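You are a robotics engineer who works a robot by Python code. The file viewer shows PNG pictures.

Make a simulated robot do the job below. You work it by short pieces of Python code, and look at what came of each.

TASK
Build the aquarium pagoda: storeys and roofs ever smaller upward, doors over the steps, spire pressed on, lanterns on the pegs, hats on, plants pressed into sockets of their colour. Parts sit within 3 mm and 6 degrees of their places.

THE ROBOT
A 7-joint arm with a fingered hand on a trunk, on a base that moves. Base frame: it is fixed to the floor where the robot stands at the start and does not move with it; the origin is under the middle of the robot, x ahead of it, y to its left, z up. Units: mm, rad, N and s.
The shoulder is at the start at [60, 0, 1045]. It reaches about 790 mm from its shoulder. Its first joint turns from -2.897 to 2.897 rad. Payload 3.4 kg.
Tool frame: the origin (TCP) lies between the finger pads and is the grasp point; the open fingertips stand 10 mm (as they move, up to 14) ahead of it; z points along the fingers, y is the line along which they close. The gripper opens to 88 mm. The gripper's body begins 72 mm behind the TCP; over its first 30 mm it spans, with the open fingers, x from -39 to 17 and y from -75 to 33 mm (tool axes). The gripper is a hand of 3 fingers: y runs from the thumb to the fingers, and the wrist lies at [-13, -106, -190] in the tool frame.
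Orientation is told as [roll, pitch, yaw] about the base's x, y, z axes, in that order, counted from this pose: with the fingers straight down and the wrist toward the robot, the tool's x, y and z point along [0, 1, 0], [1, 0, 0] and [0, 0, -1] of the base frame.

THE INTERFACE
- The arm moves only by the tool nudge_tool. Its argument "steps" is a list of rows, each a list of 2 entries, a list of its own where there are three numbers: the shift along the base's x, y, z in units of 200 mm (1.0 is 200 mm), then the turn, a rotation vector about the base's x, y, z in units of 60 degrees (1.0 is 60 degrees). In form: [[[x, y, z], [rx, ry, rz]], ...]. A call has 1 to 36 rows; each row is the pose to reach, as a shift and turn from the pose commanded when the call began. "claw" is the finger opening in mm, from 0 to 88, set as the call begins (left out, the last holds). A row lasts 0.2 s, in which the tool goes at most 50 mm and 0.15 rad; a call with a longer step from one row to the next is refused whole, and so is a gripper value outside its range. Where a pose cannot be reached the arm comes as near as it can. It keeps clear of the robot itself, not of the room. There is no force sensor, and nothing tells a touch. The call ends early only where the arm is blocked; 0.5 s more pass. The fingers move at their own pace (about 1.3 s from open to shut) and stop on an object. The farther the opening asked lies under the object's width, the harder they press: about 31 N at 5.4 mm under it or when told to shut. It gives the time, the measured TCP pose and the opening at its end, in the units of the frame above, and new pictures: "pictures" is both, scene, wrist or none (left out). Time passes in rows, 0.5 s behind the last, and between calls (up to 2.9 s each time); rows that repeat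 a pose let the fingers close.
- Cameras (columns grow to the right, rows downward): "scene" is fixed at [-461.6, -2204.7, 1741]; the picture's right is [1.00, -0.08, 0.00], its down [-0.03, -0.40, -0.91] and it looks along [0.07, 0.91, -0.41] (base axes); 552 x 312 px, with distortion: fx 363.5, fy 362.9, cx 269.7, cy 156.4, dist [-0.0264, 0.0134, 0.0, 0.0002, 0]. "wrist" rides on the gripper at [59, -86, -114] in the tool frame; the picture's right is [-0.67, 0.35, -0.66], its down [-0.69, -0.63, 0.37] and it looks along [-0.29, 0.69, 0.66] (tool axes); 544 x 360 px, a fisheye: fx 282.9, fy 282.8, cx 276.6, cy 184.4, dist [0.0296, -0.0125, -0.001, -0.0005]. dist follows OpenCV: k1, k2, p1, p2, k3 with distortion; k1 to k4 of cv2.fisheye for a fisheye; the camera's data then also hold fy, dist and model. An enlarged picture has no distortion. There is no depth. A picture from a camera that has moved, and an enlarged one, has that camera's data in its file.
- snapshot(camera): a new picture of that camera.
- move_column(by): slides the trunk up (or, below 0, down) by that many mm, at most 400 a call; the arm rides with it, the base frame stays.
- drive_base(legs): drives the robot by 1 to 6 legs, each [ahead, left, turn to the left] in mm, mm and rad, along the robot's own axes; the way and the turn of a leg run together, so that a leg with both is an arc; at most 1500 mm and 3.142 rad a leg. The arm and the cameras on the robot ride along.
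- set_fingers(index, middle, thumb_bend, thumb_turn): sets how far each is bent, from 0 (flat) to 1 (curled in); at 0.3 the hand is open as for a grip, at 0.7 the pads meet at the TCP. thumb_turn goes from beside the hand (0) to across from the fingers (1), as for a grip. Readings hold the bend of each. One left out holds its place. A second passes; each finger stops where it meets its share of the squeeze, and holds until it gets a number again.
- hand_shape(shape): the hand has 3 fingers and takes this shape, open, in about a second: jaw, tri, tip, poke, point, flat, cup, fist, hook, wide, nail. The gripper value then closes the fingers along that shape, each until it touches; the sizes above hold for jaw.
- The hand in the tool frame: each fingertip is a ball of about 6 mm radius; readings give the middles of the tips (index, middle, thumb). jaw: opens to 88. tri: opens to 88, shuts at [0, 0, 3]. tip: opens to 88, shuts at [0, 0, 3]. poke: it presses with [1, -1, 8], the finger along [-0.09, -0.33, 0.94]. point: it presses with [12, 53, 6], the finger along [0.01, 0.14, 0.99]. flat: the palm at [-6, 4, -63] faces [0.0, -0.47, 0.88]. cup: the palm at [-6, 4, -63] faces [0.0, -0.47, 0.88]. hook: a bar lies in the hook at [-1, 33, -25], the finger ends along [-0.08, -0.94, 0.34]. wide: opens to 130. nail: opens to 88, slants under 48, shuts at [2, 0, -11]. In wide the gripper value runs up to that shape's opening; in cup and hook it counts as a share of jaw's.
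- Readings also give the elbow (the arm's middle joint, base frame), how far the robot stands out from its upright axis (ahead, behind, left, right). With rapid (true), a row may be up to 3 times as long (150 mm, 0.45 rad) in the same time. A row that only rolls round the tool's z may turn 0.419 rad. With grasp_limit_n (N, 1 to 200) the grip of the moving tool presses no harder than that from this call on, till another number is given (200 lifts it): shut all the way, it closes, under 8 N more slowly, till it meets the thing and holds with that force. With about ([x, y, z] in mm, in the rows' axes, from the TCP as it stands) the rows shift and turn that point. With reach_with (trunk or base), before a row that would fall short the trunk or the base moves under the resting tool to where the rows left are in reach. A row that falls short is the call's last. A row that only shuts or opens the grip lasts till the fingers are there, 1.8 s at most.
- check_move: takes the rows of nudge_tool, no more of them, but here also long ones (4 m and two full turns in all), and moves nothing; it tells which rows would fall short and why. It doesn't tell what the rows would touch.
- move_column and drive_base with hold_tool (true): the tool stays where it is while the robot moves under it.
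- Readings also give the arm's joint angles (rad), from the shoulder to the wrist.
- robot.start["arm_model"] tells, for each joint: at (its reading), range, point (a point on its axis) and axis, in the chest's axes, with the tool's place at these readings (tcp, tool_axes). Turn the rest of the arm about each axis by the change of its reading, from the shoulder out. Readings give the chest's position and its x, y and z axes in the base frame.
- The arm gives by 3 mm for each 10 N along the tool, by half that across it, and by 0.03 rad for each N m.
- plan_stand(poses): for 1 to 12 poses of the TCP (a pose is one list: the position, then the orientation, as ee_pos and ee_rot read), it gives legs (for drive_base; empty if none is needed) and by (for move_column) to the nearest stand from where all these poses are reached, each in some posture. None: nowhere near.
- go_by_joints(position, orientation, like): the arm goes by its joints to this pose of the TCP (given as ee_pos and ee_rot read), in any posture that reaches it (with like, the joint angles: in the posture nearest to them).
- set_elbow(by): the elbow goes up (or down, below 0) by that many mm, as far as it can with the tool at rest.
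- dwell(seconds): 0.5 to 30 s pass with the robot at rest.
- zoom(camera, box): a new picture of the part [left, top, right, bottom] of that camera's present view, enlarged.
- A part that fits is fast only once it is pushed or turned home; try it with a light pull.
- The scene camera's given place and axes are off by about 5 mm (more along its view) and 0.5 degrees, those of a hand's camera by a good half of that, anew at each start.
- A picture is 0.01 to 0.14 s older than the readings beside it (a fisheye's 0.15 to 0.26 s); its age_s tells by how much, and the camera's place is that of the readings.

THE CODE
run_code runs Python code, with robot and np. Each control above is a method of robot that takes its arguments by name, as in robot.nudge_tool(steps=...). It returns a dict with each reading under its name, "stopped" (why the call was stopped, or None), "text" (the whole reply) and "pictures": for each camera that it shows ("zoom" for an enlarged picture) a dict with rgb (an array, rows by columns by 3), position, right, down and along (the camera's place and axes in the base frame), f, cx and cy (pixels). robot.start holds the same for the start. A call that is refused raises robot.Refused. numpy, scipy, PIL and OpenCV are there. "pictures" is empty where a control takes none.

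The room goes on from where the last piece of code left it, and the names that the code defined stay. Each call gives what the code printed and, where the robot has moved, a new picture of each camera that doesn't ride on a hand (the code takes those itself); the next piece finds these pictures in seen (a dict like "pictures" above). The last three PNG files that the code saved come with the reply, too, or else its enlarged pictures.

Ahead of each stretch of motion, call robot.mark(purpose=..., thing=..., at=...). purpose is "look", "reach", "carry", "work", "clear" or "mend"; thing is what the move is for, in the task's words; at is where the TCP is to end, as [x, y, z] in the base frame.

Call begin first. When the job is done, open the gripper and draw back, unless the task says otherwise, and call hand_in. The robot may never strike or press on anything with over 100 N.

Request:
begin()

```text
The code runs in /workdir/runs/start0.
time_s: 0.0
ee_pos: [215.4, -311.7, 1110.3]
ee_rot: [0.0, -0.002, 0.0]
finger_gap: 87.6
shape: jaw
bend: [0.3, 0.3, 0.3, 0.97]
fingertips: [[4.6, 48.5, 1.5], [-9.8, 49.1, 3.5], [-0.5, -49.9, 1.8]]
joint angles: [-0.257, -0.578, -1.241, 1.773, -0.002, 1.206, -1.028]
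elbow: [-57.9, -65.2, 1270.3]
trunk travel left (down, up): [-518.0, 72.0]
robot x, y, heading: [-0.6, 3.2, -0.005]
stands out: [280.0, 245.0, 237.0, 372.0]
chest position: [-2.0, -1.6, 1043.9]
chest axes: [[1.0, 0.0, 0.001], [0.0, 1.0, 0.0], [-0.001, 0.0, 1.0]]
at 0 s; pictures: scene
```

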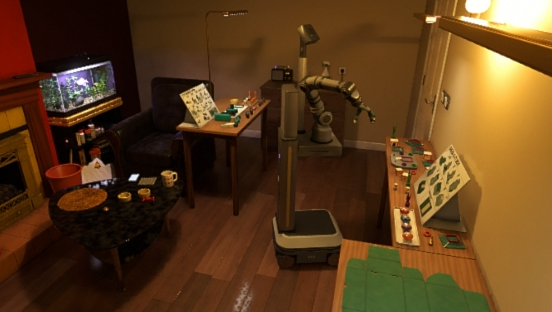

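```python
from PIL import Image
import cv2, json
print(robot.start.keys())
print(robot.start['text'])
print(robot.start['arm_model'])
def save(p,name):
    Image.fromarray(p['rgb']).save(name)
z=robot.zoom(camera='scene',box=[370,120,490,260]); print(z['text'])
p=z['pictures']['zoom']; print({k:v for k,v in p.items() if k!='rgb'}, p['rgb'].shape)
save(p,'a.png')
z=robot.zoom(camera='scene',box=[170,70,290,140]); save(z['pictures']['zoom'],'b.png')
s=robot.snapshot(camera='wrist'); save(s['pictures']['wrist'],'c.png'); print({k:v for k,v in s['pictures']['wrist'].items() if k!='rgb'})
```

```text
dict_keys(['stopped', 'text', 'time_s', 'ee_pos', 'ee_rot', 'finger_gap', 'shape', 'bend', 'fingertips', 'joint angles', 'elbow', 'trunk travel left (down, up)', 'robot x, y, heading', 'stands out', 'chest position', 'chest axes', 'pictures', 'arm_model'])
time_s: 0.0
ee_pos: [215.4, -311.7, 1110.3]
ee_rot: [0.0, -0.002, 0.0]
finger_gap: 87.6
shape: jaw
bend: [0.3, 0.3, 0.3, 0.97]
fingertips: [[4.6, 48.5, 1.5], [-9.8, 49.1, 3.5], [-0.5, -49.9, 1.8]]
joint angles: [-0.257, -0.578, -1.241, 1.773, -0.002, 1.206, -1.028]
elbow: [-57.9, -65.2, 1270.3]
trunk travel left (down, up): [-518.0, 72.0]
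robot x, y, heading: [-0.6, 3.2, -0.005]
stands out: [280.0, 245.0, 237.0, 372.0]
chest position: [-2.0, -1.6, 1043.9]
chest axes: [[1.0, 0.0, 0.001], [0.0, 1.0, 0.0], [-0.001, 0.0, 1.0]]
{'at': [-0.25744, -0.5784, -1.24006, 1.77378, -0.00192, 1.20567, -1.02817], 'range': [[-2.86234, 2.86234], [-1.46608, 2.05949], [-2.56563, 2.56563], [0.03491, 2.56563], [-2.86234, 2.86234], [-2.00713, 2.00713], [-3.00197, 3.00197]], 'point': [[60.9, 0.0, -153.2], [61.1, 0.0, 0.3], [19.8, -10.9, 65.7], [-59.1, -65.2, 224.5], [-13.7, -155.3, 254.3], [113.0, -324.2, 255.2], [155.1, -324.2, 199.3]], 'axis': [[-0.001, 0.0, -1.0], [-0.2546, 0.9671, 0.0003], [-0.5279, -0.1392, 0.8378], [0.6837, 0.5156, 0.5164], [0.5999, -0.8, 0.0044], [0.6845, 0.5162, 0.5147], [0.601, 0.0, -0.7993]], 'slides': [False, False, False, False, False, False, False], 'tcp': [218.7, -311.6, 65.3], 'tool_axes': [[0.0002, 1.0, 0.0001], [1.0, -0.0002, -0.001], [-0.001, 0.0001, -1.0]]}
2.22 times; it has an f, cx and cy of its own
{'position': array([ -461.6, -2204.7,  1741. ]), 'right': array([ 0.9969, -0.0781,  0.    ]), 'down': array([-0.0317, -0.4043, -0.9141]), 'along': array([ 0.0713,  0.9113, -0.4056]), 'f': 808.6, 'cx': -83.1, 'cy': 81.6, 'age_s': 0.073} (315, 552, 3)
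{'position': array([ 130.7, -253.4, 1224.5]), 'right': array([ 0.3466, -0.6703,  0.6562]), 'down': array([-0.6302, -0.6846, -0.3664]), 'along': array([ 0.6948, -0.2865, -0.6596]), 'f': 282.9, 'cx': 276.6, 'cy': 184.4, 'fy': 282.8, 'dist': array([ 0.0296, -0.0125, -0.001 , -0.0005]), 'model': 'fisheye', 'age_s': 0.2}
at 0 s; pictures: a.png, b.png, c.png
```

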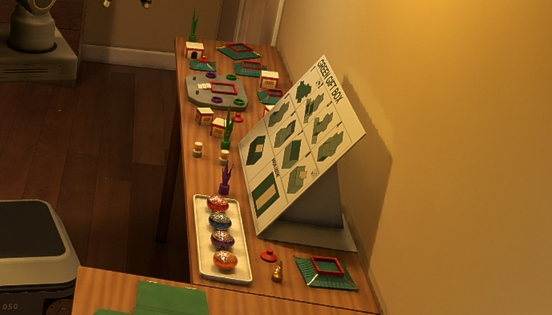

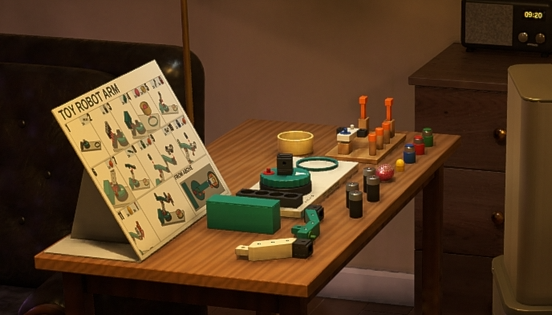

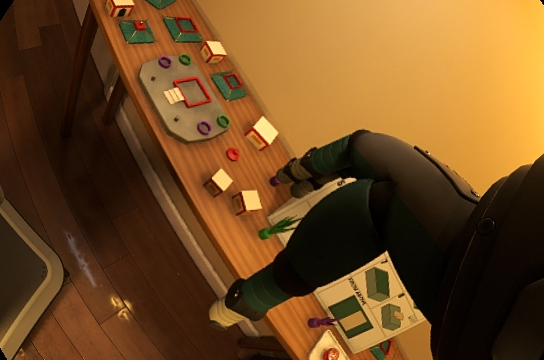

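```python
z=robot.zoom(camera='scene',box=[380,125,450,185]); save(z['pictures']['zoom'],'a.png'); print(z['text'])
z=robot.zoom(camera='scene',box=[380,165,450,225]); save(z['pictures']['zoom'],'b.png')
z=robot.zoom(camera='scene',box=[390,205,480,260]); save(z['pictures']['zoom'],'c.png')
```

```text
5.20 times; it has an f, cx and cy of its own
at 0 s; pictures: a.png, b.png, c.png
```

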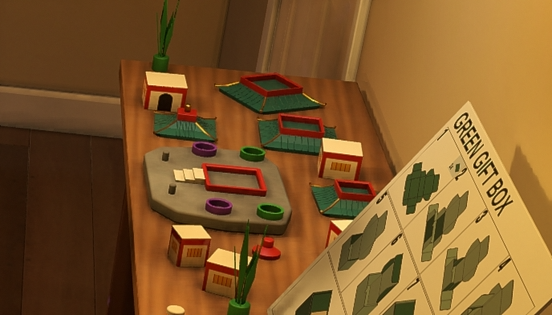

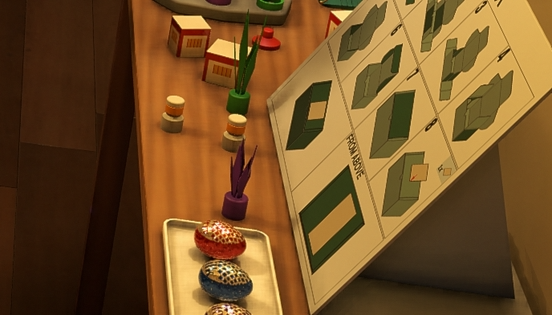

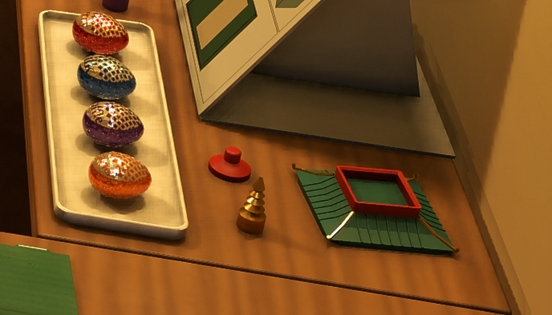

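```python
z=robot.zoom(camera='wrist',box=[120,40,260,150]); save(z['pictures']['zoom'],'a.png'); print(z['text'])
z=robot.zoom(camera='wrist',box=[80,0,240,90]); save(z['pictures']['zoom'],'b.png')
z=robot.zoom(camera='wrist',box=[180,110,340,250]); save(z['pictures']['zoom'],'c.png')
```

```text
3.11 times; it has an f, cx and cy of its own
at 0 s; pictures: a.png, b.png, c.png
```

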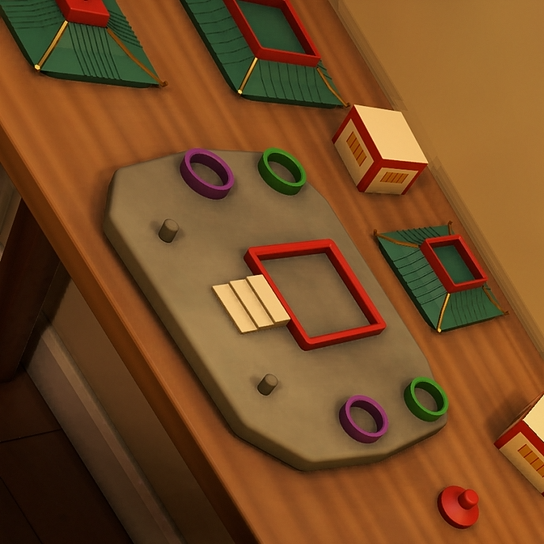

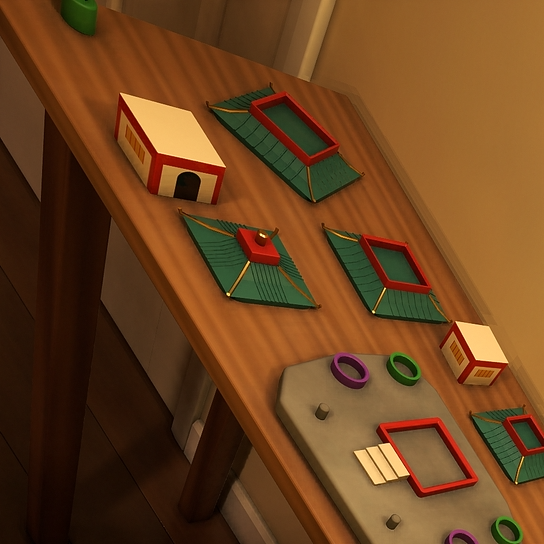

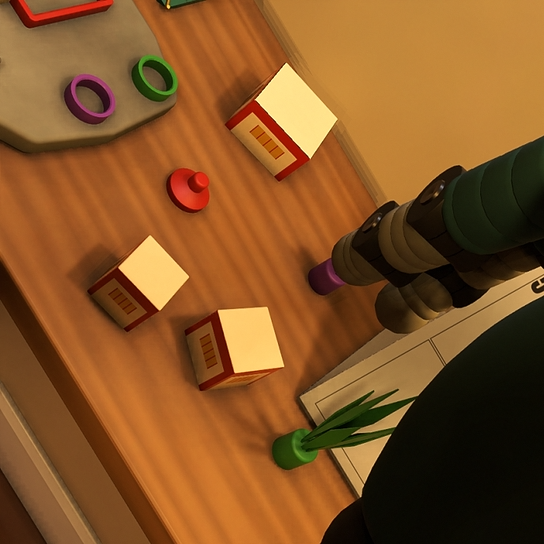

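```python
import time, os, pickle
from scipy.spatial.transform import Rotation as Rot
from scipy.optimize import least_squares
from PIL import ImageDraw
np.set_printoptions(precision=2, suppress=True, linewidth=160)
PICS={}
def Z(cam,box,name):
    z=robot.zoom(camera=cam,box=[float(b) for b in box]); p=z['pictures']['zoom']; PICS[name]=p; return p
def ray(p,u,v):
    if p.get('model')=='fisheye':
        K=np.array([[p['f'],0,p['cx']],[0,p['fy'],p['cy']],[0,0,1.]])
        x,y=cv2.fisheye.undistortPoints(np.array([[[u,v]]],float),K,np.array(p['dist'],float))[0,0]
    elif 'dist' in p:
        K=np.array([[p['f'],0,p['cx']],[0,p['fy'],p['cy']],[0,0,1.]])
        x,y=cv2.undistortPoints(np.array([[[u,v]]],float),K,np.array(p['dist'],float))[0,0]
    else:
        x=(u-p['cx'])/p['f']; y=(v-p['cy'])/p['f']
    d=x*p['right']+y*p['down']+p['along']
    return np.array(p['position'],float), d/np.linalg.norm(d)
def proj(p,X):
    X=np.atleast_2d(np.array(X,float))-p['position']
    c=np.stack([X@p['right'],X@p['down'],X@p['along']],1)
    if p.get('model')=='fisheye':
        r=np.hypot(c[:,0],c[:,1]); th=np.arctan2(r,c[:,2]); k=p['dist']
        td=th*(1+k[0]*th**2+k[1]*th**4+k[2]*th**6+k[3]*th**8)
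        return np.stack([p['cx']+p['f']*td*c[:,0]/r, p['cy']+p['fy']*td*c[:,1]/r],1)
    if 'dist' in p:
        K=np.array([[p['f'],0,p['cx']],[0,p['fy'],p['cy']],[0,0,1.]])
        return cv2.projectPoints(c,np.zeros(3),np.zeros(3),K,np.array(p['dist'],float))[0][:,0]
    return np.stack([p['cx']+p['f']*c[:,0]/c[:,2],p['cy']+p['f']*c[:,1]/c[:,2]],1)
def onz(p,u,v,z):
    o,d=ray(p,u,v); return o+d*(z-o[2])/d[2]
def tri(obs):
    A=np.zeros((3,3));b=np.zeros(3);R=[]
    for p,u,v in obs:
        o,d=ray(p,u,v);M=np.eye(3)-np.outer(d,d);A+=M;b+=M@o;R.append((o,M))
    X=np.linalg.solve(A,b)
    return X,[round(float(np.linalg.norm(M@(X-o))),2) for o,M in R]
p=Z('scene',[380,125,450,185],'s1'); print({k:v for k,v in p.items() if k!='rgb'})
Z('scene',[380,165,450,225],'s2');Z('scene',[390,205,480,260],'s3')
p=Z('wrist',[120,40,260,150],'w1'); print({k:v for k,v in p.items() if k!='rgb'})
Z('wrist',[80,0,240,90],'w2');Z('wrist',[180,110,340,250],'w3')
s1,s2,s3,w1,w2,w3=[PICS[k] for k in ['s1','s2','s3','w1','w2','w3']]
print('peg L',tri([(s1,166,154),(w1,170,225)]))
print('peg R',tri([(s1,172,186),(w1,269,380)]))
print('purple L',tri([(s1,204,146),(w1,208,171)]))
print('green L',tri([(s1,253,151),(w1,283,168)]))
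print('purple R',tri([(s1,219,204),(w1,365,416)]))
print('green R',tri([(s1,270,209),(w1,428,396)]))
print('hat',tri([(s1,268,238),(w1,471,497)]))
```

```text
{'position': array([ -461.6, -2204.7,  1741. ]), 'right': array([ 1.  , -0.08,  0.  ]), 'down': array([-0.03, -0.4 , -0.91]), 'along': array([ 0.07,  0.91, -0.41]), 'f': 1891.1, 'cx': -483.2, 'cy': 164.3, 'age_s': 0.073}
{'position': array([ 130.7, -253.4, 1224.5]), 'right': array([ 0.35, -0.67,  0.66]), 'down': array([-0.63, -0.68, -0.37]), 'along': array([ 0.69, -0.29, -0.66]), 'f': 881.1, 'cx': 595.8, 'cy': 600.4, 'age_s': 0.2}
peg L (array([537.12, -81.71, 789.38]), [11.17, 11.17])
peg R (array([ 503.34, -182.88,  791.26]), [10.39, 10.39])
purple L (array([592.6 , -64.48, 791.44]), [10.67, 10.67])
green L (array([648.83, -82.44, 791.17]), [11.02, 11.02])
purple R (array([ 539.56, -234.87,  790.44]), [10.26, 10.26])
green R (array([ 593.71, -253.47,  791.74]), [10.99, 10.99])
hat (array([ 560.97, -320.82,  786.47]), [9.84, 9.84])
at 0 s; pictures: 014_zoom.png, 015_zoom.png, 016_zoom.png
```

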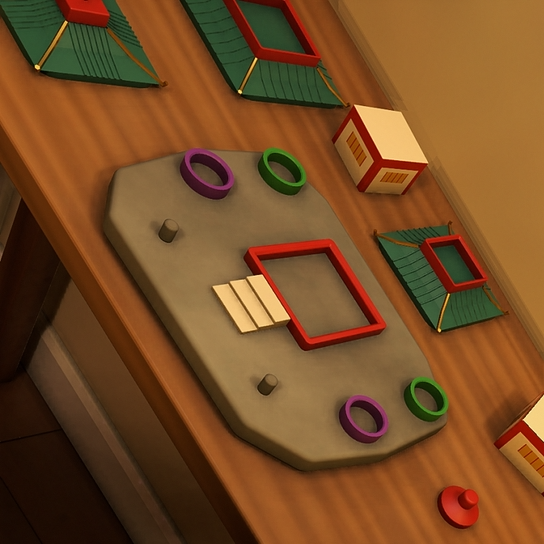

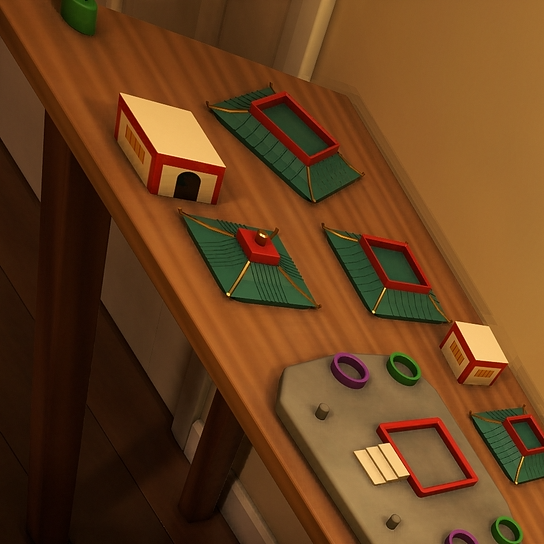

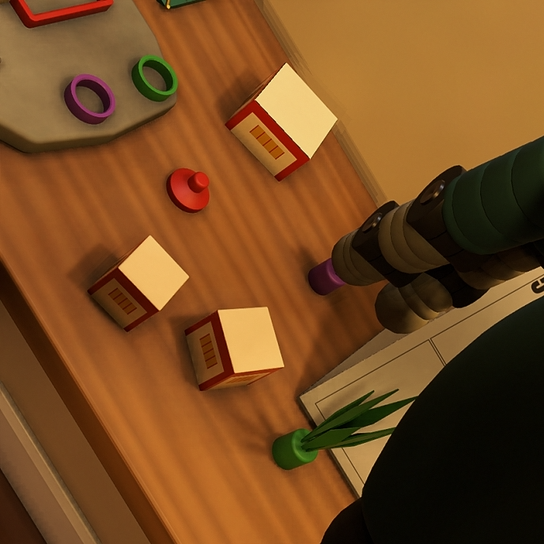

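```python
def ortho(p,x0,x1,y0,y1,z,s=1.0,grid=50):
    # image: up = +x, left = +y
    xs=np.arange(x1,x0,-1/s); ys=np.arange(y1,y0,-1/s)
    Y,X=np.meshgrid(ys,xs)
    P=np.stack([X.ravel(),Y.ravel(),np.full(X.size,z)],1)
    uv=proj(p,P).reshape(X.shape+(2,)).astype(np.float32)
    im=cv2.remap(p['rgb'],uv[...,0],uv[...,1],cv2.INTER_CUBIC)
    return im
def gridon(im,x0,x1,y0,y1,s,grid=50):
    im=im.copy()
    for x in range(int(np.ceil(x0/grid))*grid,int(x1)+1,grid):
        r=int(round((x1-x)*s)); cv2.line(im,(0,r),(10,r),(255,255,255),1); cv2.putText(im,str(x),(12,r+4),0,0.35,(255,255,255),1)
        for y in range(int(np.ceil(y0/grid))*grid,int(y1)+1,grid):
            cv2.circle(im,(int(round((y1-y)*s)),r),1,(0,255,255),-1)
    for y in range(int(np.ceil(y0/grid))*grid,int(y1)+1,grid):
        c=int(round((y1-y)*s)); cv2.line(im,(c,0),(c,10),(255,255,255),1); cv2.putText(im,str(y),(c-12,22),0,0.35,(255,255,255),1)
    return im
def mosaic(ps,x0,x1,y0,y1,z,s=1.0,grid=50):
    out=None
    for p in ps:
        im=ortho(p,x0,x1,y0,y1,z,s)
        if out is None: out=im
        else:
            m=cv2.erode((im.sum(2)>0).astype(np.uint8),np.ones((5,5)))>0; out[m]=im[m]
    return gridon(out,x0,x1,y0,y1,s,grid)
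w0=robot.snapshot(camera='wrist')['pictures']['wrist']; PICS['w0']=w0
s0=robot.snapshot(camera='scene')['pictures']['scene']; PICS['s0']=s0
Image.fromarray(mosaic([w0,w2,w3,w1],200,900,-1100,400,765,0.9,100)).save('a.png')
Image.fromarray(mosaic([s0,s1,s2,s3],200,900,-1100,400,765,0.9,100)).save('b.png')
```

```text
at 0 s; pictures: a.png, b.png
```

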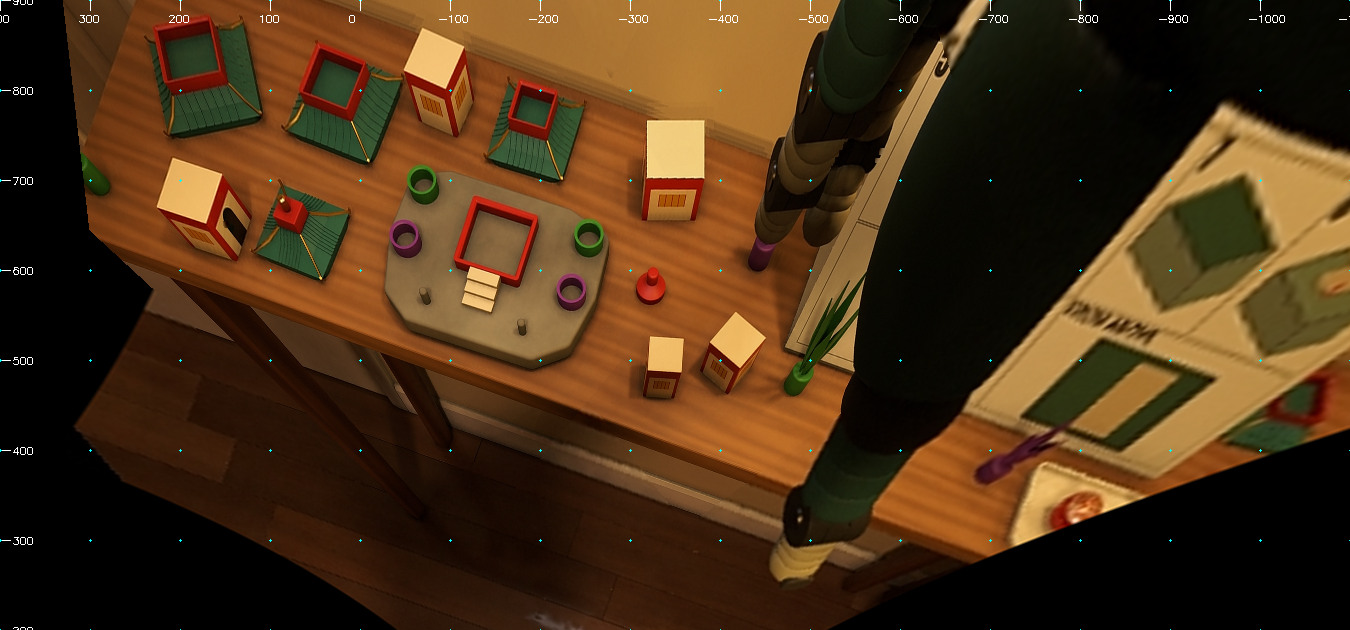

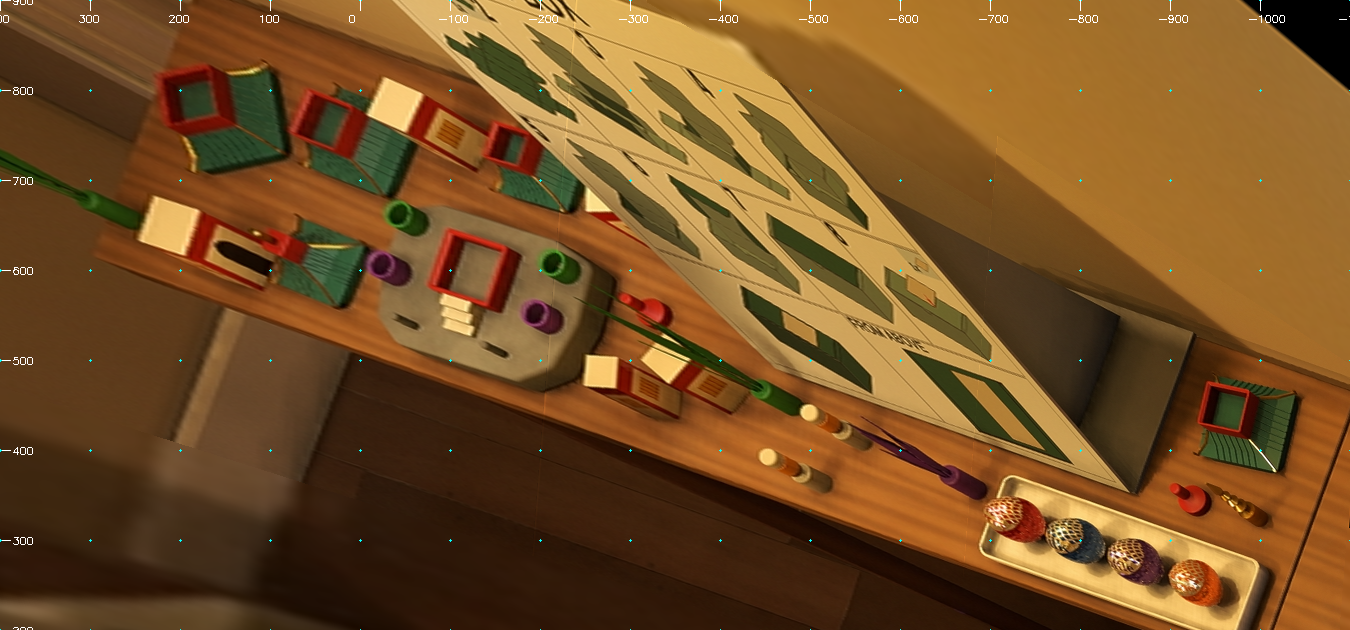

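```python
import glob
t=time.time()
for b in ([227,140,317,230],[240,150,310,220],[100,20,170,90],[20,20,90,90],[150,100,200,150]):
    z=robot.zoom(camera='wrist',box=b); p=z['pictures']['zoom']; print(b,z['text'],p['f'],p['cx'],p['cy'],p['rgb'].shape, time.time()-t)
print(os.listdir('.')[-10:], os.cpu_count())
print(repr(p['position']),[repr(float(x)) for x in p['right']])
Image.fromarray(p['rgb']).save('a.png')
```

```text
[227, 140, 317, 230] 5.94 times; it has an f, cx and cy of its own 1679.3 300.0 268.3 (544, 544, 3) 2.0247349739074707
[240, 150, 310, 220] 7.17 times; it has an f, cx and cy of its own 2029.4 283.8 267.2 (544, 544, 3) 3.9500508308410645
[100, 20, 170, 90] 4.70 times; it has an f, cx and cy of its own 1328.9 1087.2 1019.0 (544, 544, 3) 5.854634761810303
[20, 20, 90, 90] 2.72 times; it has an f, cx and cy of its own 769.0 1158.4 798.5 (544, 544, 3) 7.484210014343262
[150, 100, 200, 150] 7.17 times; it has an f, cx and cy of its own 2029.4 1053.2 731.4 (544, 544, 3) 9.315461874008179
['now.json', '.link', '.new', 'a.png', '.mark', 'c.png', '.shown', 'printed.txt', 'pics', 'b.png'] 2
array([ 130.7, -253.4, 1224.5]) ['0.3466', '-0.6703', '0.6562']
at 0 s; pictures: a.png
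```

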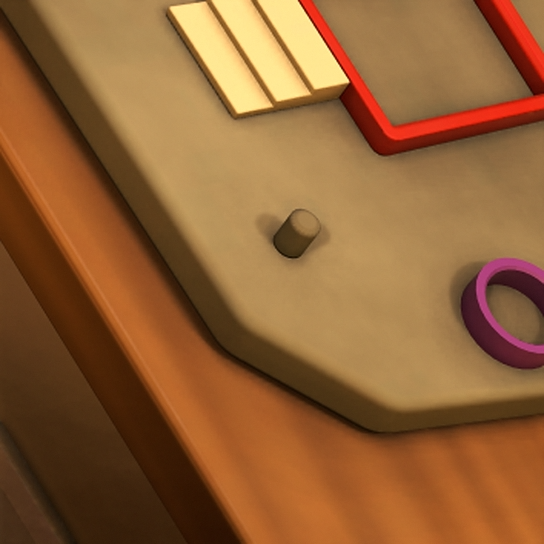

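```python
lib=r'''
import numpy as np, cv2, pickle, time, os
from PIL import Image
from scipy.spatial.transform import Rotation as Rot
from scipy.optimize import least_squares
R0=np.array([[0,1,0],[1,0,0],[0,0,-1.]]).T
def rpy2R(r): return Rot.from_euler('xyz',r).as_matrix()@R0
def R2rpy(R): return Rot.from_matrix(R@R0.T).as_euler('xyz')
def Rz(a): return Rot.from_euler('z',a,degrees=True).as_matrix()
def Rx(a): return Rot.from_euler('x',a,degrees=True).as_matrix()
def Ry(a): return Rot.from_euler('y',a,degrees=True).as_matrix()
def rv(v): return Rot.from_rotvec(v).as_matrix()
def orth(M):
    u,s,vt=np.linalg.svd(M); return u@vt
def save(im,name):
    if isinstance(im,dict): im=im['rgb']
    Image.fromarray(im).save(name)
class Shot:
    def __init__(s,name,full,rd):
        s.name=name; s.full=full; s.rd={k:v for k,v in rd.items() if k not in('pictures',)}; s.tiles=[]
        s.p0=np.array(full['position'],float); s.R0=orth(np.stack([full['right'],full['down'],full['along']],1))
        s.fix=None; s.wrist=full.get('model')=='fisheye'
    def pose(s):
        if s.fix is not None: return s.fix
        if s.wrist: return s.p0+s.R0@CAL[:3], s.R0@rv(CAL[3:])
        return s.p0,s.R0
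    def cam(s,X):
        p,R=s.pose(); return (np.atleast_2d(np.array(X,float))-p)@R
    def fullpx(s,c):
        p=s.full
        if s.wrist:
            r=np.hypot(c[:,0],c[:,1])+1e-12; th=np.arctan2(r,c[:,2]); k=p['dist']
            td=th*(1+k[0]*th**2+k[1]*th**4+k[2]*th**6+k[3]*th**8)
            return np.stack([p['cx']+p['f']*td*c[:,0]/r, p['cy']+p['fy']*td*c[:,1]/r],1)
        x=c[:,0]/c[:,2]; y=c[:,1]/c[:,2]; k=p['dist']; r2=x*x+y*y; g=1+k[0]*r2+k[1]*r2*r2
        return np.stack([p['cx']+p['f']*x*g,p['cy']+p['fy']*y*g],1)
    def box(s,b):
        H,W=s.full['rgb'].shape[:2]
        b=[max(0,b[0]),max(0,b[1]),min(W,b[2]),min(H,b[3])]
        if b[2]-b[0]<10 or b[3]-b[1]<10: return None
        z=robot.zoom(camera='wrist' if s.wrist else 'scene',box=[int(round(x)) for x in b])['pictures']['zoom']; s.tiles.append(z); return z
    def add(s,X,size):
        c=s.cam(X); uv=s.fullpx(c)[0]; h=max(30 if s.wrist else 25,0.5*size/np.linalg.norm(c)*s.full['f'])
        return s.box([uv[0]-h,uv[1]-h,uv[0]+h,uv[1]+h])
    def cover(s,b,step=80):
        nx=max(1,int(np.ceil((b[2]-b[0])/step))); ny=max(1,int(np.ceil((b[3]-b[1])/step)))
        xs=np.linspace(b[0],b[2],nx+1); ys=np.linspace(b[1],b[3],ny+1)
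        for i in range(nx):
            for j in range(ny): s.box([xs[i]-3,ys[j]-3,xs[i+1]+3,ys[j+1]+3])
    def sample(s,c,shape):
        uv=s.fullpx(c).reshape(shape+(2,)).astype(np.float32)
        out=cv2.remap(s.full['rgb'],uv[...,0],uv[...,1],cv2.INTER_CUBIC)
        zz=np.where(c[:,2]>1e-6,c[:,2],1e-6)
        x=(c[:,0]/zz).reshape(shape); y=(c[:,1]/zz).reshape(shape)
        for t in sorted(s.tiles,key=lambda t:min(t['f'],1700)):
            u=(t['cx']+t['f']*x); v=(t['cy']+t['f']*y); H,W=t['rgb'].shape[:2]
            m=(u>2)&(u<W-3)&(v>2)&(v<H-3)
            if m.any():
                im=cv2.remap(t['rgb'],u.clip(-9,9999).astype(np.float32),v.clip(-9,9999).astype(np.float32),cv2.INTER_CUBIC); out[m]=im[m]
        return out
    def view(s,X,size,N=600,up=(0,0,1),gain=1.0,aspect=1.0):
        p,R=s.pose(); a=np.array(X,float)-p; d=np.linalg.norm(a); a/=d
        r=np.cross(a,np.array(up,float)); r/=np.linalg.norm(r); dn=np.cross(a,r)
        f=N*d/size; H=int(N*aspect)
        U,V=np.meshgrid(np.arange(N)-(N-1)/2,np.arange(H)-(H-1)/2)
        Rv=R.T@np.stack([r,dn,a],1)
        c=np.stack([U.ravel()/f,V.ravel()/f,np.ones(U.size)],1)@Rv.T
        im=s.sample(c,(H,N))
        if gain!=1: im=(255*(im/255.)**(1/gain)).astype(np.uint8)
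        return View(s,im,f,Rv)
    def ortho(s,x0,x1,y0,y1,z,sc=1.0,F=None):
        xs=x1-np.arange(int((x1-x0)*sc))/sc; ys=y1-np.arange(int((y1-y0)*sc))/sc
        Y,X=np.meshgrid(ys,xs); P=np.stack([X.ravel(),Y.ravel(),np.full(X.size,z)],1)
        if F is not None: P=P@F[1].T+F[0]
        return s.sample(s.cam(P),X.shape)
class View:
    def __init__(v,s,im,f,Rv):
        v.s=s; v.im=im; v.f=f; v.Rv=Rv; v.c=np.array([(im.shape[1]-1)/2,(im.shape[0]-1)/2]); v.out=im.copy()
    def proj(v,X):
        c=v.s.cam(X)@v.Rv; return v.c+v.f*c[:,:2]/c[:,2:]
    def dirc(v,u,w):
        d=v.Rv@np.array([(u-v.c[0])/v.f,(w-v.c[1])/v.f,1]); return d/np.linalg.norm(d)
    def ray(v,u,w):
        p,R=v.s.pose(); return p,R@v.dirc(u,w)
    def onz(v,u,w,z):
        o,d=v.ray(u,w); return o+d*(z-o[2])/d[2]
    def line(v,P,col=(0,255,255),closed=False):
        q=np.round(v.proj(P)*16).astype(np.int32); cv2.polylines(v.out,[q],closed,col,1,cv2.LINE_AA,4)
    def dots(v,P,col=(0,255,255),r=2):
        for q in v.proj(P): cv2.circle(v.out,(int(round(q[0]*16)),int(round(q[1]*16))),r*16,col,1,cv2.LINE_AA,4)
def triv(obs):
    A=np.zeros((3,3));b=np.zeros(3);L=[]
    for v,u,w in obs:
        o,d=v.ray(u,w);M=np.eye(3)-np.outer(d,d);A+=M;b+=M@o;L.append((o,M))
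    X=np.linalg.solve(A,b)
    return X,[round(float(np.linalg.norm(M@(X-o))),2) for o,M in L]
def sheet(ims,cols=3):
    ims=[i.out if hasattr(i,'out') else i for i in ims]
    H=max(i.shape[0] for i in ims); W=max(i.shape[1] for i in ims); rows=(len(ims)+cols-1)//cols
    o=np.zeros((H*rows,W*min(cols,len(ims)),3),np.uint8)
    for k,i in enumerate(ims): o[(k//cols)*H:(k//cols)*H+i.shape[0],(k%cols)*W:(k%cols)*W+i.shape[1]]=i
    return o
def shot(name,cam='wrist'):
    r=robot.snapshot(camera=cam); s=Shot(name,r['pictures'][cam],LAST); SH[name]=s; return s
'''
open('lib.py','w').write(lib); CAL=np.zeros(6); SH={}; LAST=robot.start
exec(lib)
print(robot.snapshot(camera='wrist').keys())
A=shot('A'); t=time.time()
A.cover([90,0,300,180],60); A.cover([190,180,310,260],60); A.box([290,300,360,350]); A.box([60,0,120,40])
print(time.time()-t,len(A.tiles))
S=shot('S','scene'); S.cover([385,125,475,255],45)
parts={'S1':(640,160,785),'Rtop':(640,62,780),'RA':(795,170,780),'RB':(770,15,780),'Sb':(775,-90,785),'RC':(745,-192,780),'Sc':(680,-345,785),'Sd':(475,-335,785),'Se':(490,-407,785)}
save(sheet([A.view(X,130,400,gain=1.3) for X in parts.values()]),'a.png')
```

```text
dict_keys(['stopped', 'text', 'taken', 'pictures'])
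29.660166263580322 18
at 0 s; pictures: a.png
```

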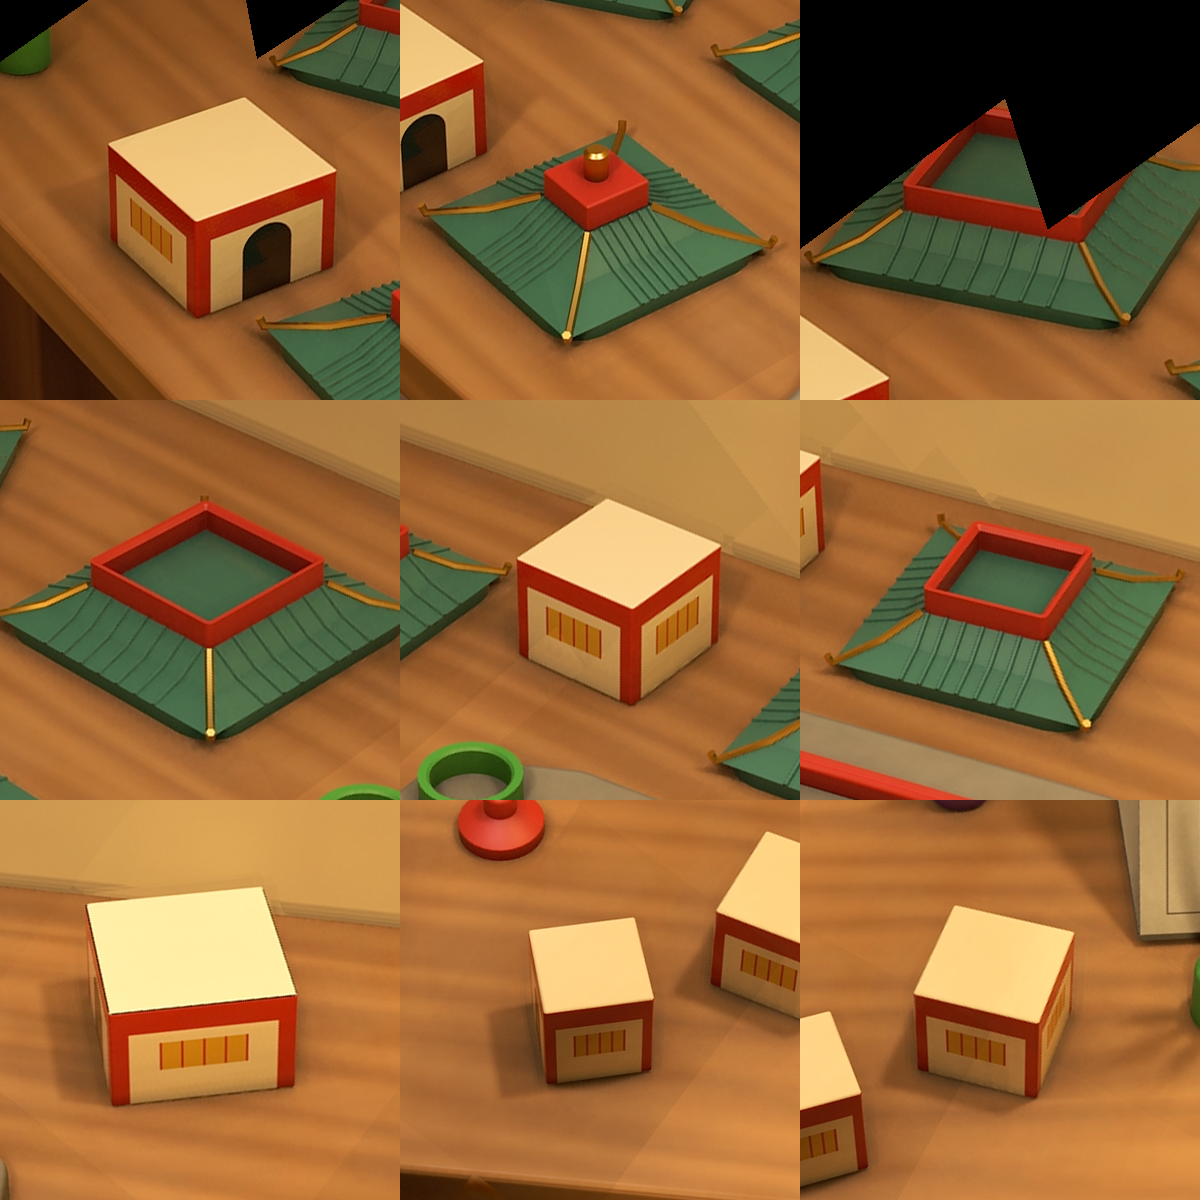

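```python
lib2=r'''
from scipy.ndimage import map_coordinates, gaussian_filter
def pose6(q):  # x,y,z,yaw(deg),rx,ry(deg)
    R=Rz(q[3])
    if len(q)>=6: R=R@Rx(q[4])@Ry(q[5])
    return np.array(q[:3],float),R
def sq(h,z): return np.array([[h,h,z],[-h,h,z],[-h,-h,z],[h,-h,z]],float)
def circ(r,z,n=24,c=(0,0)):
    a=np.linspace(0,2*np.pi,n+1); return np.stack([c[0]+r*np.cos(a),c[1]+r*np.sin(a),np.full(n+1,z)],1)
def find_edges(v,P,T,win,minc=4.,feat=None):
    # P points, T tangents (3D). returns measured px, normals, weights
    a=v.proj(P); b=v.proj(P+0.1*T); t=b-a; t/=np.linalg.norm(t,axis=1)[:,None]+1e-12; n=np.stack([-t[:,1],t[:,0]],1)
    if not hasattr(v,'sm'): v.sm=gaussian_filter(v.im.astype(float),(0.8,0.8,0))
    s=np.arange(-win-1.5,win+1.51,0.5); pr=0
    for o in (-2,-1,0,1,2):
        q=a[:,None,:]+s[None,:,None]*n[:,None,:]+o*t[:,None,:]
        pr=pr+np.stack([map_coordinates(v.sm[...,k],[q[...,1],q[...,0]],order=1,mode='nearest') for k in range(3)],-1)/5
    if feat is not None: pr=feat(pr)
    g=np.linalg.norm(pr[:,2:]-pr[:,:-2],axis=-1); ss=s[1:-1]
    gw=g*np.exp(-0.5*(ss/(win*1.2))**2)
    k=gw[:,1:-1].argmax(1)+1; i=np.arange(len(k))
    g0,g1,g2=g[i,k-1],g[i,k],g[i,k+1]; den=g0-2*g1+g2
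    off=np.where(den<-1e-9,0.5*(g0-g2)/np.where(den<-1e-9,den,-1),0).clip(-1,1)
    H,W=v.im.shape[:2]
    ok=(g1>minc)&(g1>=g0*0.98)&(g1>=g2*0.98)&(a[:,0]>4)&(a[:,0]<W-5)&(a[:,1]>4)&(a[:,1]<H-5)
    m=a+(ss[k]+0.5*off)[:,None]*n
    if hasattr(v,'mask'):
        ok&=~v.mask[a[:,1].astype(int).clip(0,H-1),a[:,0].astype(int).clip(0,W-1)]
    return m,n,ok
def segpts(segs,n=10,trim=0.1):
    P=[];T=[]
    for sg in segs:
        a,b=np.array(sg[0],float),np.array(sg[1],float); k=sg[2] if len(sg)>2 else n
        ts=np.linspace(trim,1-trim,k) if k>1 else [0.5]
        for t in ts: P.append(a+(b-a)*t); T.append((b-a)/np.linalg.norm(b-a))
    return np.array(P),np.array(T)
NRM=np.array([[0,1,0],[-1,0,0],[0,-1,0],[1,0,0.]])
def box_segs(w,h,eye,bottom=True):
    T=sq(w/2,h); B=sq(w/2,0); S=[]
    vis=[(eye-NRM[k]*w/2)@NRM[k]>0 for k in range(4)]
    good=[(eye-NRM[k]*w/2)@NRM[k]>0.15*np.linalg.norm(eye) for k in range(4)]
    for k in range(4):
        if eye[2]>h or vis[k]: S.append((T[k],T[(k+1)%4]))
        if bottom and good[k]: S.append((B[k],B[(k+1)%4],6))
        if vis[k]!=vis[k-1]: S.append((B[k],T[k],6))
    return S
def frame_segs(wo,wi,z,eye,hh=0):
    # top rim of a square frame at height z: far outer edges, near inner edges, (strong contrast)
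    O=sq(wo/2,z); I=sq(wi/2,z); S=[]
    for k in range(4):
        S.append((O[k],O[(k+1)%4])); S.append((I[k],I[(k+1)%4]))
    return S
def ring_segs(r,z,c=(0,0),n=24):
    C=circ(r/np.cos(np.pi/n),z,n,c); return [(C[i],C[i+1],1) for i in range(n)]
def cyl_segs(r,z0,z1,eye,c=(0,0),k=5):
    e=np.array([eye[0]-c[0],eye[1]-c[1]]); d=np.linalg.norm(e); a=np.arctan2(e[1],e[0]); b=np.arccos(min(1,r/d))
    return [((c[0]+r*np.cos(a+s*b),c[1]+r*np.sin(a+s*b),z0),(c[0]+r*np.cos(a+s*b),c[1]+r*np.sin(a+s*b),z1),k) for s in (-1,1)]
def fit(views,model,q0,free,wins=(12,8,5,3,2),prior=None,draw=True,verbose=True,minc=4.):
    # model(q,eye_world0) -> world segs ; visibility frozen per iteration through q_vis
    q=np.array(q0,float); free=list(free)
    for win in wins:
        qv=q.copy(); D=[]
        for v in views:
            e=v.s.pose()[0]; P,T=segpts(model(qv,e,qv)); m,n,ok=find_edges(v,P,T,win,minc); D.append((v,e,m,n,ok))
        def res(x):
            qq=q.copy(); qq[free]=x; r=[]
            for v,e,m,n,ok in D:
                P,_=segpts(model(qq,e,qv)); r.append((((v.proj(P)-m)*n).sum(1))[ok])
            if prior is not None: r.append(prior(qq))
            return np.concatenate(r)
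        o=least_squares(res,q[free],loss='cauchy',f_scale=max(0.7,win/4),diff_step=None,x_scale=1.0); q[free]=o.x
    r=res(o.x)
    if draw:
        for v,e,m,n,ok in D:
            for sg in model(q,e,qv): v.line(np.array(sg[:2]))
    if verbose: print(np.round(q,2),'n',len(r),'med',round(float(np.median(abs(r))),2),'out',int((abs(r)>1.5).sum()))
    fit.last=(D,qv)
    return q
def wrap(local):
    def model(q,e,qv):
        p,R=pose6(q); pv,Rv=pose6(qv); el=(e-pv)@Rv
        return [(p+R@np.array(s[0],float),p+R@np.array(s[1],float))+tuple(s[2:]) for s in local(q[6:],el,qv[6:])]
    return model
def _box(d,e,dv,bottom=True):
    sc=np.array([d[0]/dv[0],d[0]/dv[0],d[1]/dv[1]])
    return [(np.array(s[0])*sc,np.array(s[1])*sc)+tuple(s[2:]) for s in box_segs(dv[0],dv[1],e,bottom)]
BOX=wrap(_box); BOXT=wrap(lambda d,e,dv:_box(d,e,dv,False))
FRAME=wrap(lambda d,e,dv:frame_segs(d[0],d[1],0,e))
'''
open('lib2.py','w').write(lib2); exec(lib2)
ZT=768
V={k:A.view(X,130,400,gain=1.3) for k,X in parts.items()}
tops={'S1':[(108,145),(245,98),(336,170),(197,222)],'Sb':[(118,163),(206,100),(321,143),(233,208)],'Sc':[(86,104),(262,88),(297,194),(107,213)],'Sd':[(129,130),(234,118),(254,198),(141,214)],'Se':[(154,107),(275,132),(242,217),(114,195)]}
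OB={}
for k,c in tops.items():
    P=np.array([V[k].onz(u,w,ZT+38) for u,w in c]); d=P[1]-P[0]; w=np.mean([np.linalg.norm(P[i]-P[i-1]) for i in range(4)])
    yaw=(np.degrees(np.arctan2(d[1],d[0]))+18.5+45)%90-45-18.5
    print(k,end=' '); OB[k]=fit([V[k]],BOX,[*P.mean(0)[:2],ZT,yaw,0,0,w,38],[0,1,3,6,7])
save(sheet([V[k] for k in tops]),'a.png')
```

```text
S1 [640.53 151.7  768.   -18.35   0.     0.    53.03  36.68] n 60 med 0.16 out 1
Sb [774.6  -96.51 768.   -23.79   0.     0.    46.91  36.7 ] n 60 med 0.23 out 1
Sc [ 681.77 -341.66  768.     -0.      0.      0.     58.53   37.29] n 58 med 0.17 out 2
Sd [ 474.17 -331.67  768.     -4.08    0.      0.     34.46   36.81] n 55 med 0.14 out 1
Se [ 489.02 -404.96  768.    -40.59    0.      0.     40.7    36.63] n 60 med 0.11 out 2
at 0 s; pictures: a.png
```

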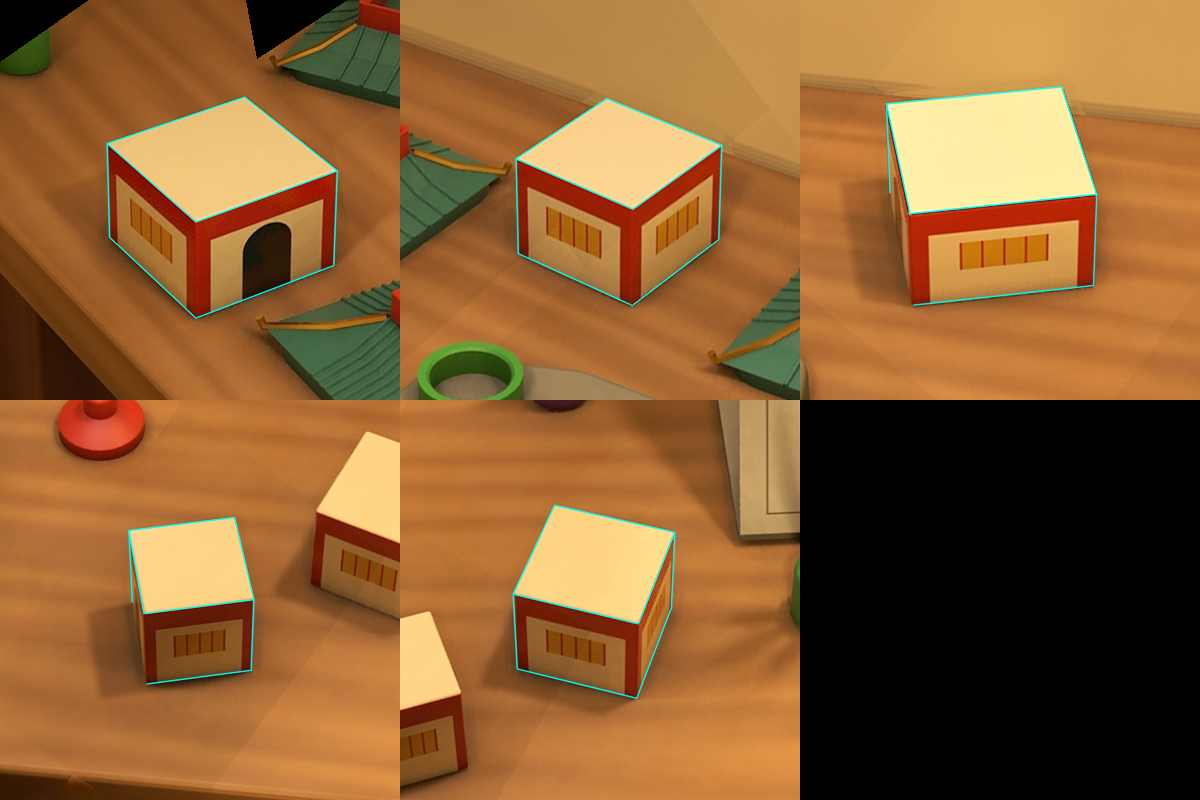

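```python
OB={'S1':OB['Sc'],'S2':OB['S1'],'S3':OB['Sb'],'S4':OB['Se'],'S5':OB['Sd']}
def face(s,q,k,sc=4,m=6):
    p,R=pose6(q); w,h=q[6],q[7]; n=NRM[k]; t=np.cross([0,0,1],n)
    a=np.arange(-35,35,1/sc); b=np.arange(h+m,-m,-1/sc); Aa,Bb=np.meshgrid(a,b)
    P=n*w/2+Aa.reshape(-1,1)*t+Bb.reshape(-1,1)*np.array([0,0,1.])
    im=s.sample(s.cam(P@R.T+p),Aa.shape); im=(255*(im/255.)**(1/1.4)).astype(np.uint8)
    e=(s.pose()[0]-p)@R-n*w/2
    return im,np.degrees(np.arcsin(e@n/np.linalg.norm(e)))
def faces(s,names):
    ims=[]
    for nm in names:
        for k in range(4):
            im,a=face(s,OB[nm],k)
            if a>0.5:
                im=np.ascontiguousarray(im); cv2.putText(im,'%s %s %d'%(nm,['+y','-x','-y','+x'][k],a),(2,12),0,0.45,(0,255,255),1); ims.append(im)
    return ims
for k in OB: A.add(OB[k][:3]+[0,0,18],110)
save(sheet(faces(A,OB),5),'a.png')
save(sheet([A.view(OB['S1'][:3]+[0,29,18],70,500,gain=1.5),A.view(OB['S5'][:3]+[0,17,18],60,500,gain=1.5)]),'b.png')
S.add([650,-340,790],120); S.add([470,-370,790],150); S.add([750,-100,790],150)
save(sheet([S.view([650,-340,790],200,500,gain=1.4),S.view([470,-370,790],200,500,gain=1.4),S.view([750,-100,790],200,500,gain=1.4)]),'c.png')
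```

```text
at 0 s; pictures: a.png, b.png, c.png
```

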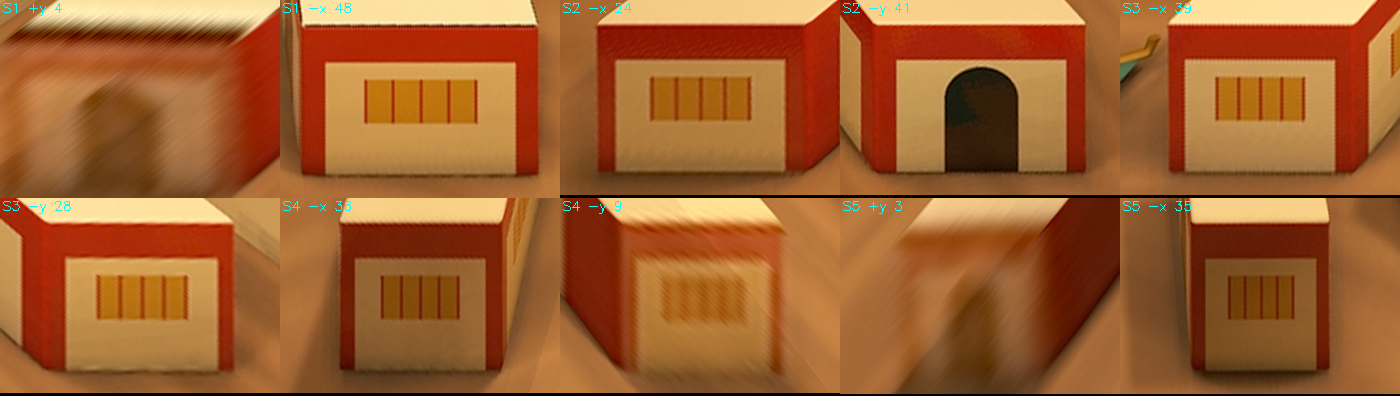

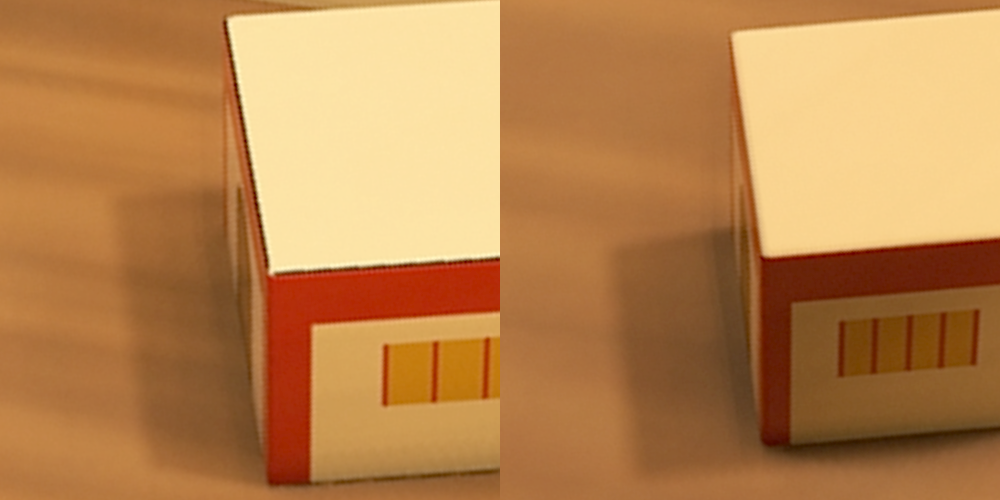

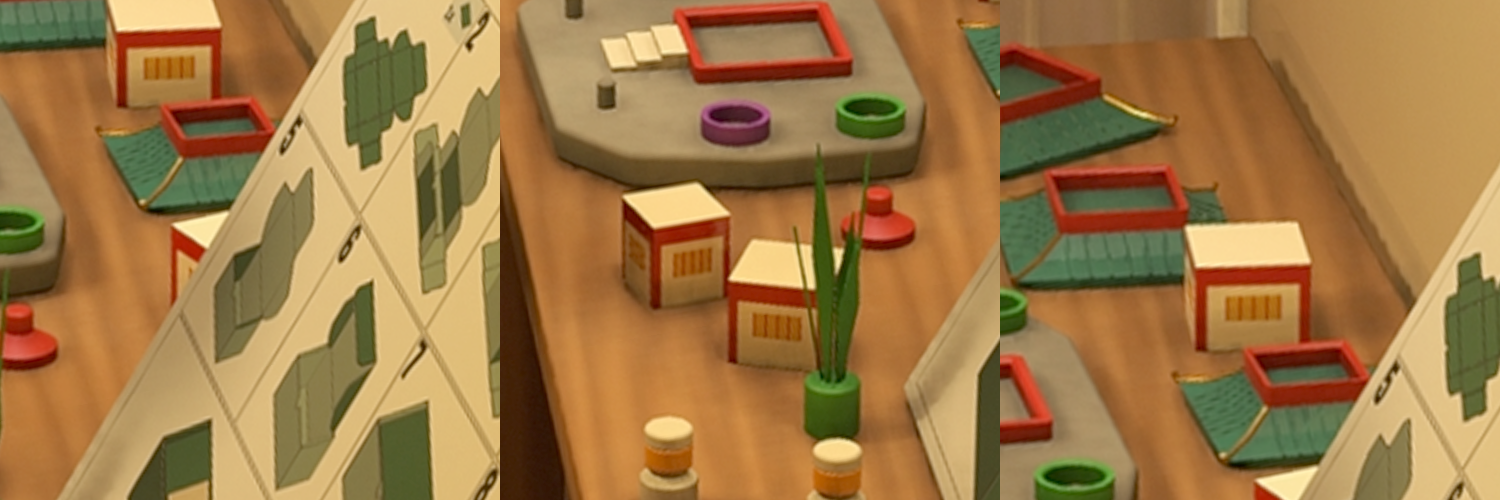

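```python
TY=-18.5
TF=(np.zeros(3),Rz(TY))
def W(u,v,z): return Rz(TY)@np.array([u,v,z],float)
def UV(X): return Rz(-TY)@np.array(X[:3],float)
im=A.ortho(440,900,-600,540,ZT,1.2,TF); save(gridon(im,440,900,-600,540,1.2),'a.png')
im=S.ortho(0,900,-1300,540,ZT,0.75,TF); save(gridon(im,0,900,-1300,540,0.75,100),'b.png')
tips=np.array(LAST['fingertips']); Rt=rpy2R(LAST['ee_rot']); tw=tips@Rt.T+LAST['ee_pos']
A.add(tw[0],70);A.add(tw[2],70)
v1=A.view((tw[0]+tw[1])/2,80,500,gain=1.6); v2=A.view(tw[2],80,500,gain=1.6)
for v in (v1,v2): v.dots(tw,r=3)
save(sheet([v1,v2]),'c.png')
```

```text
at 0 s; pictures: a.png, b.png, c.png
```

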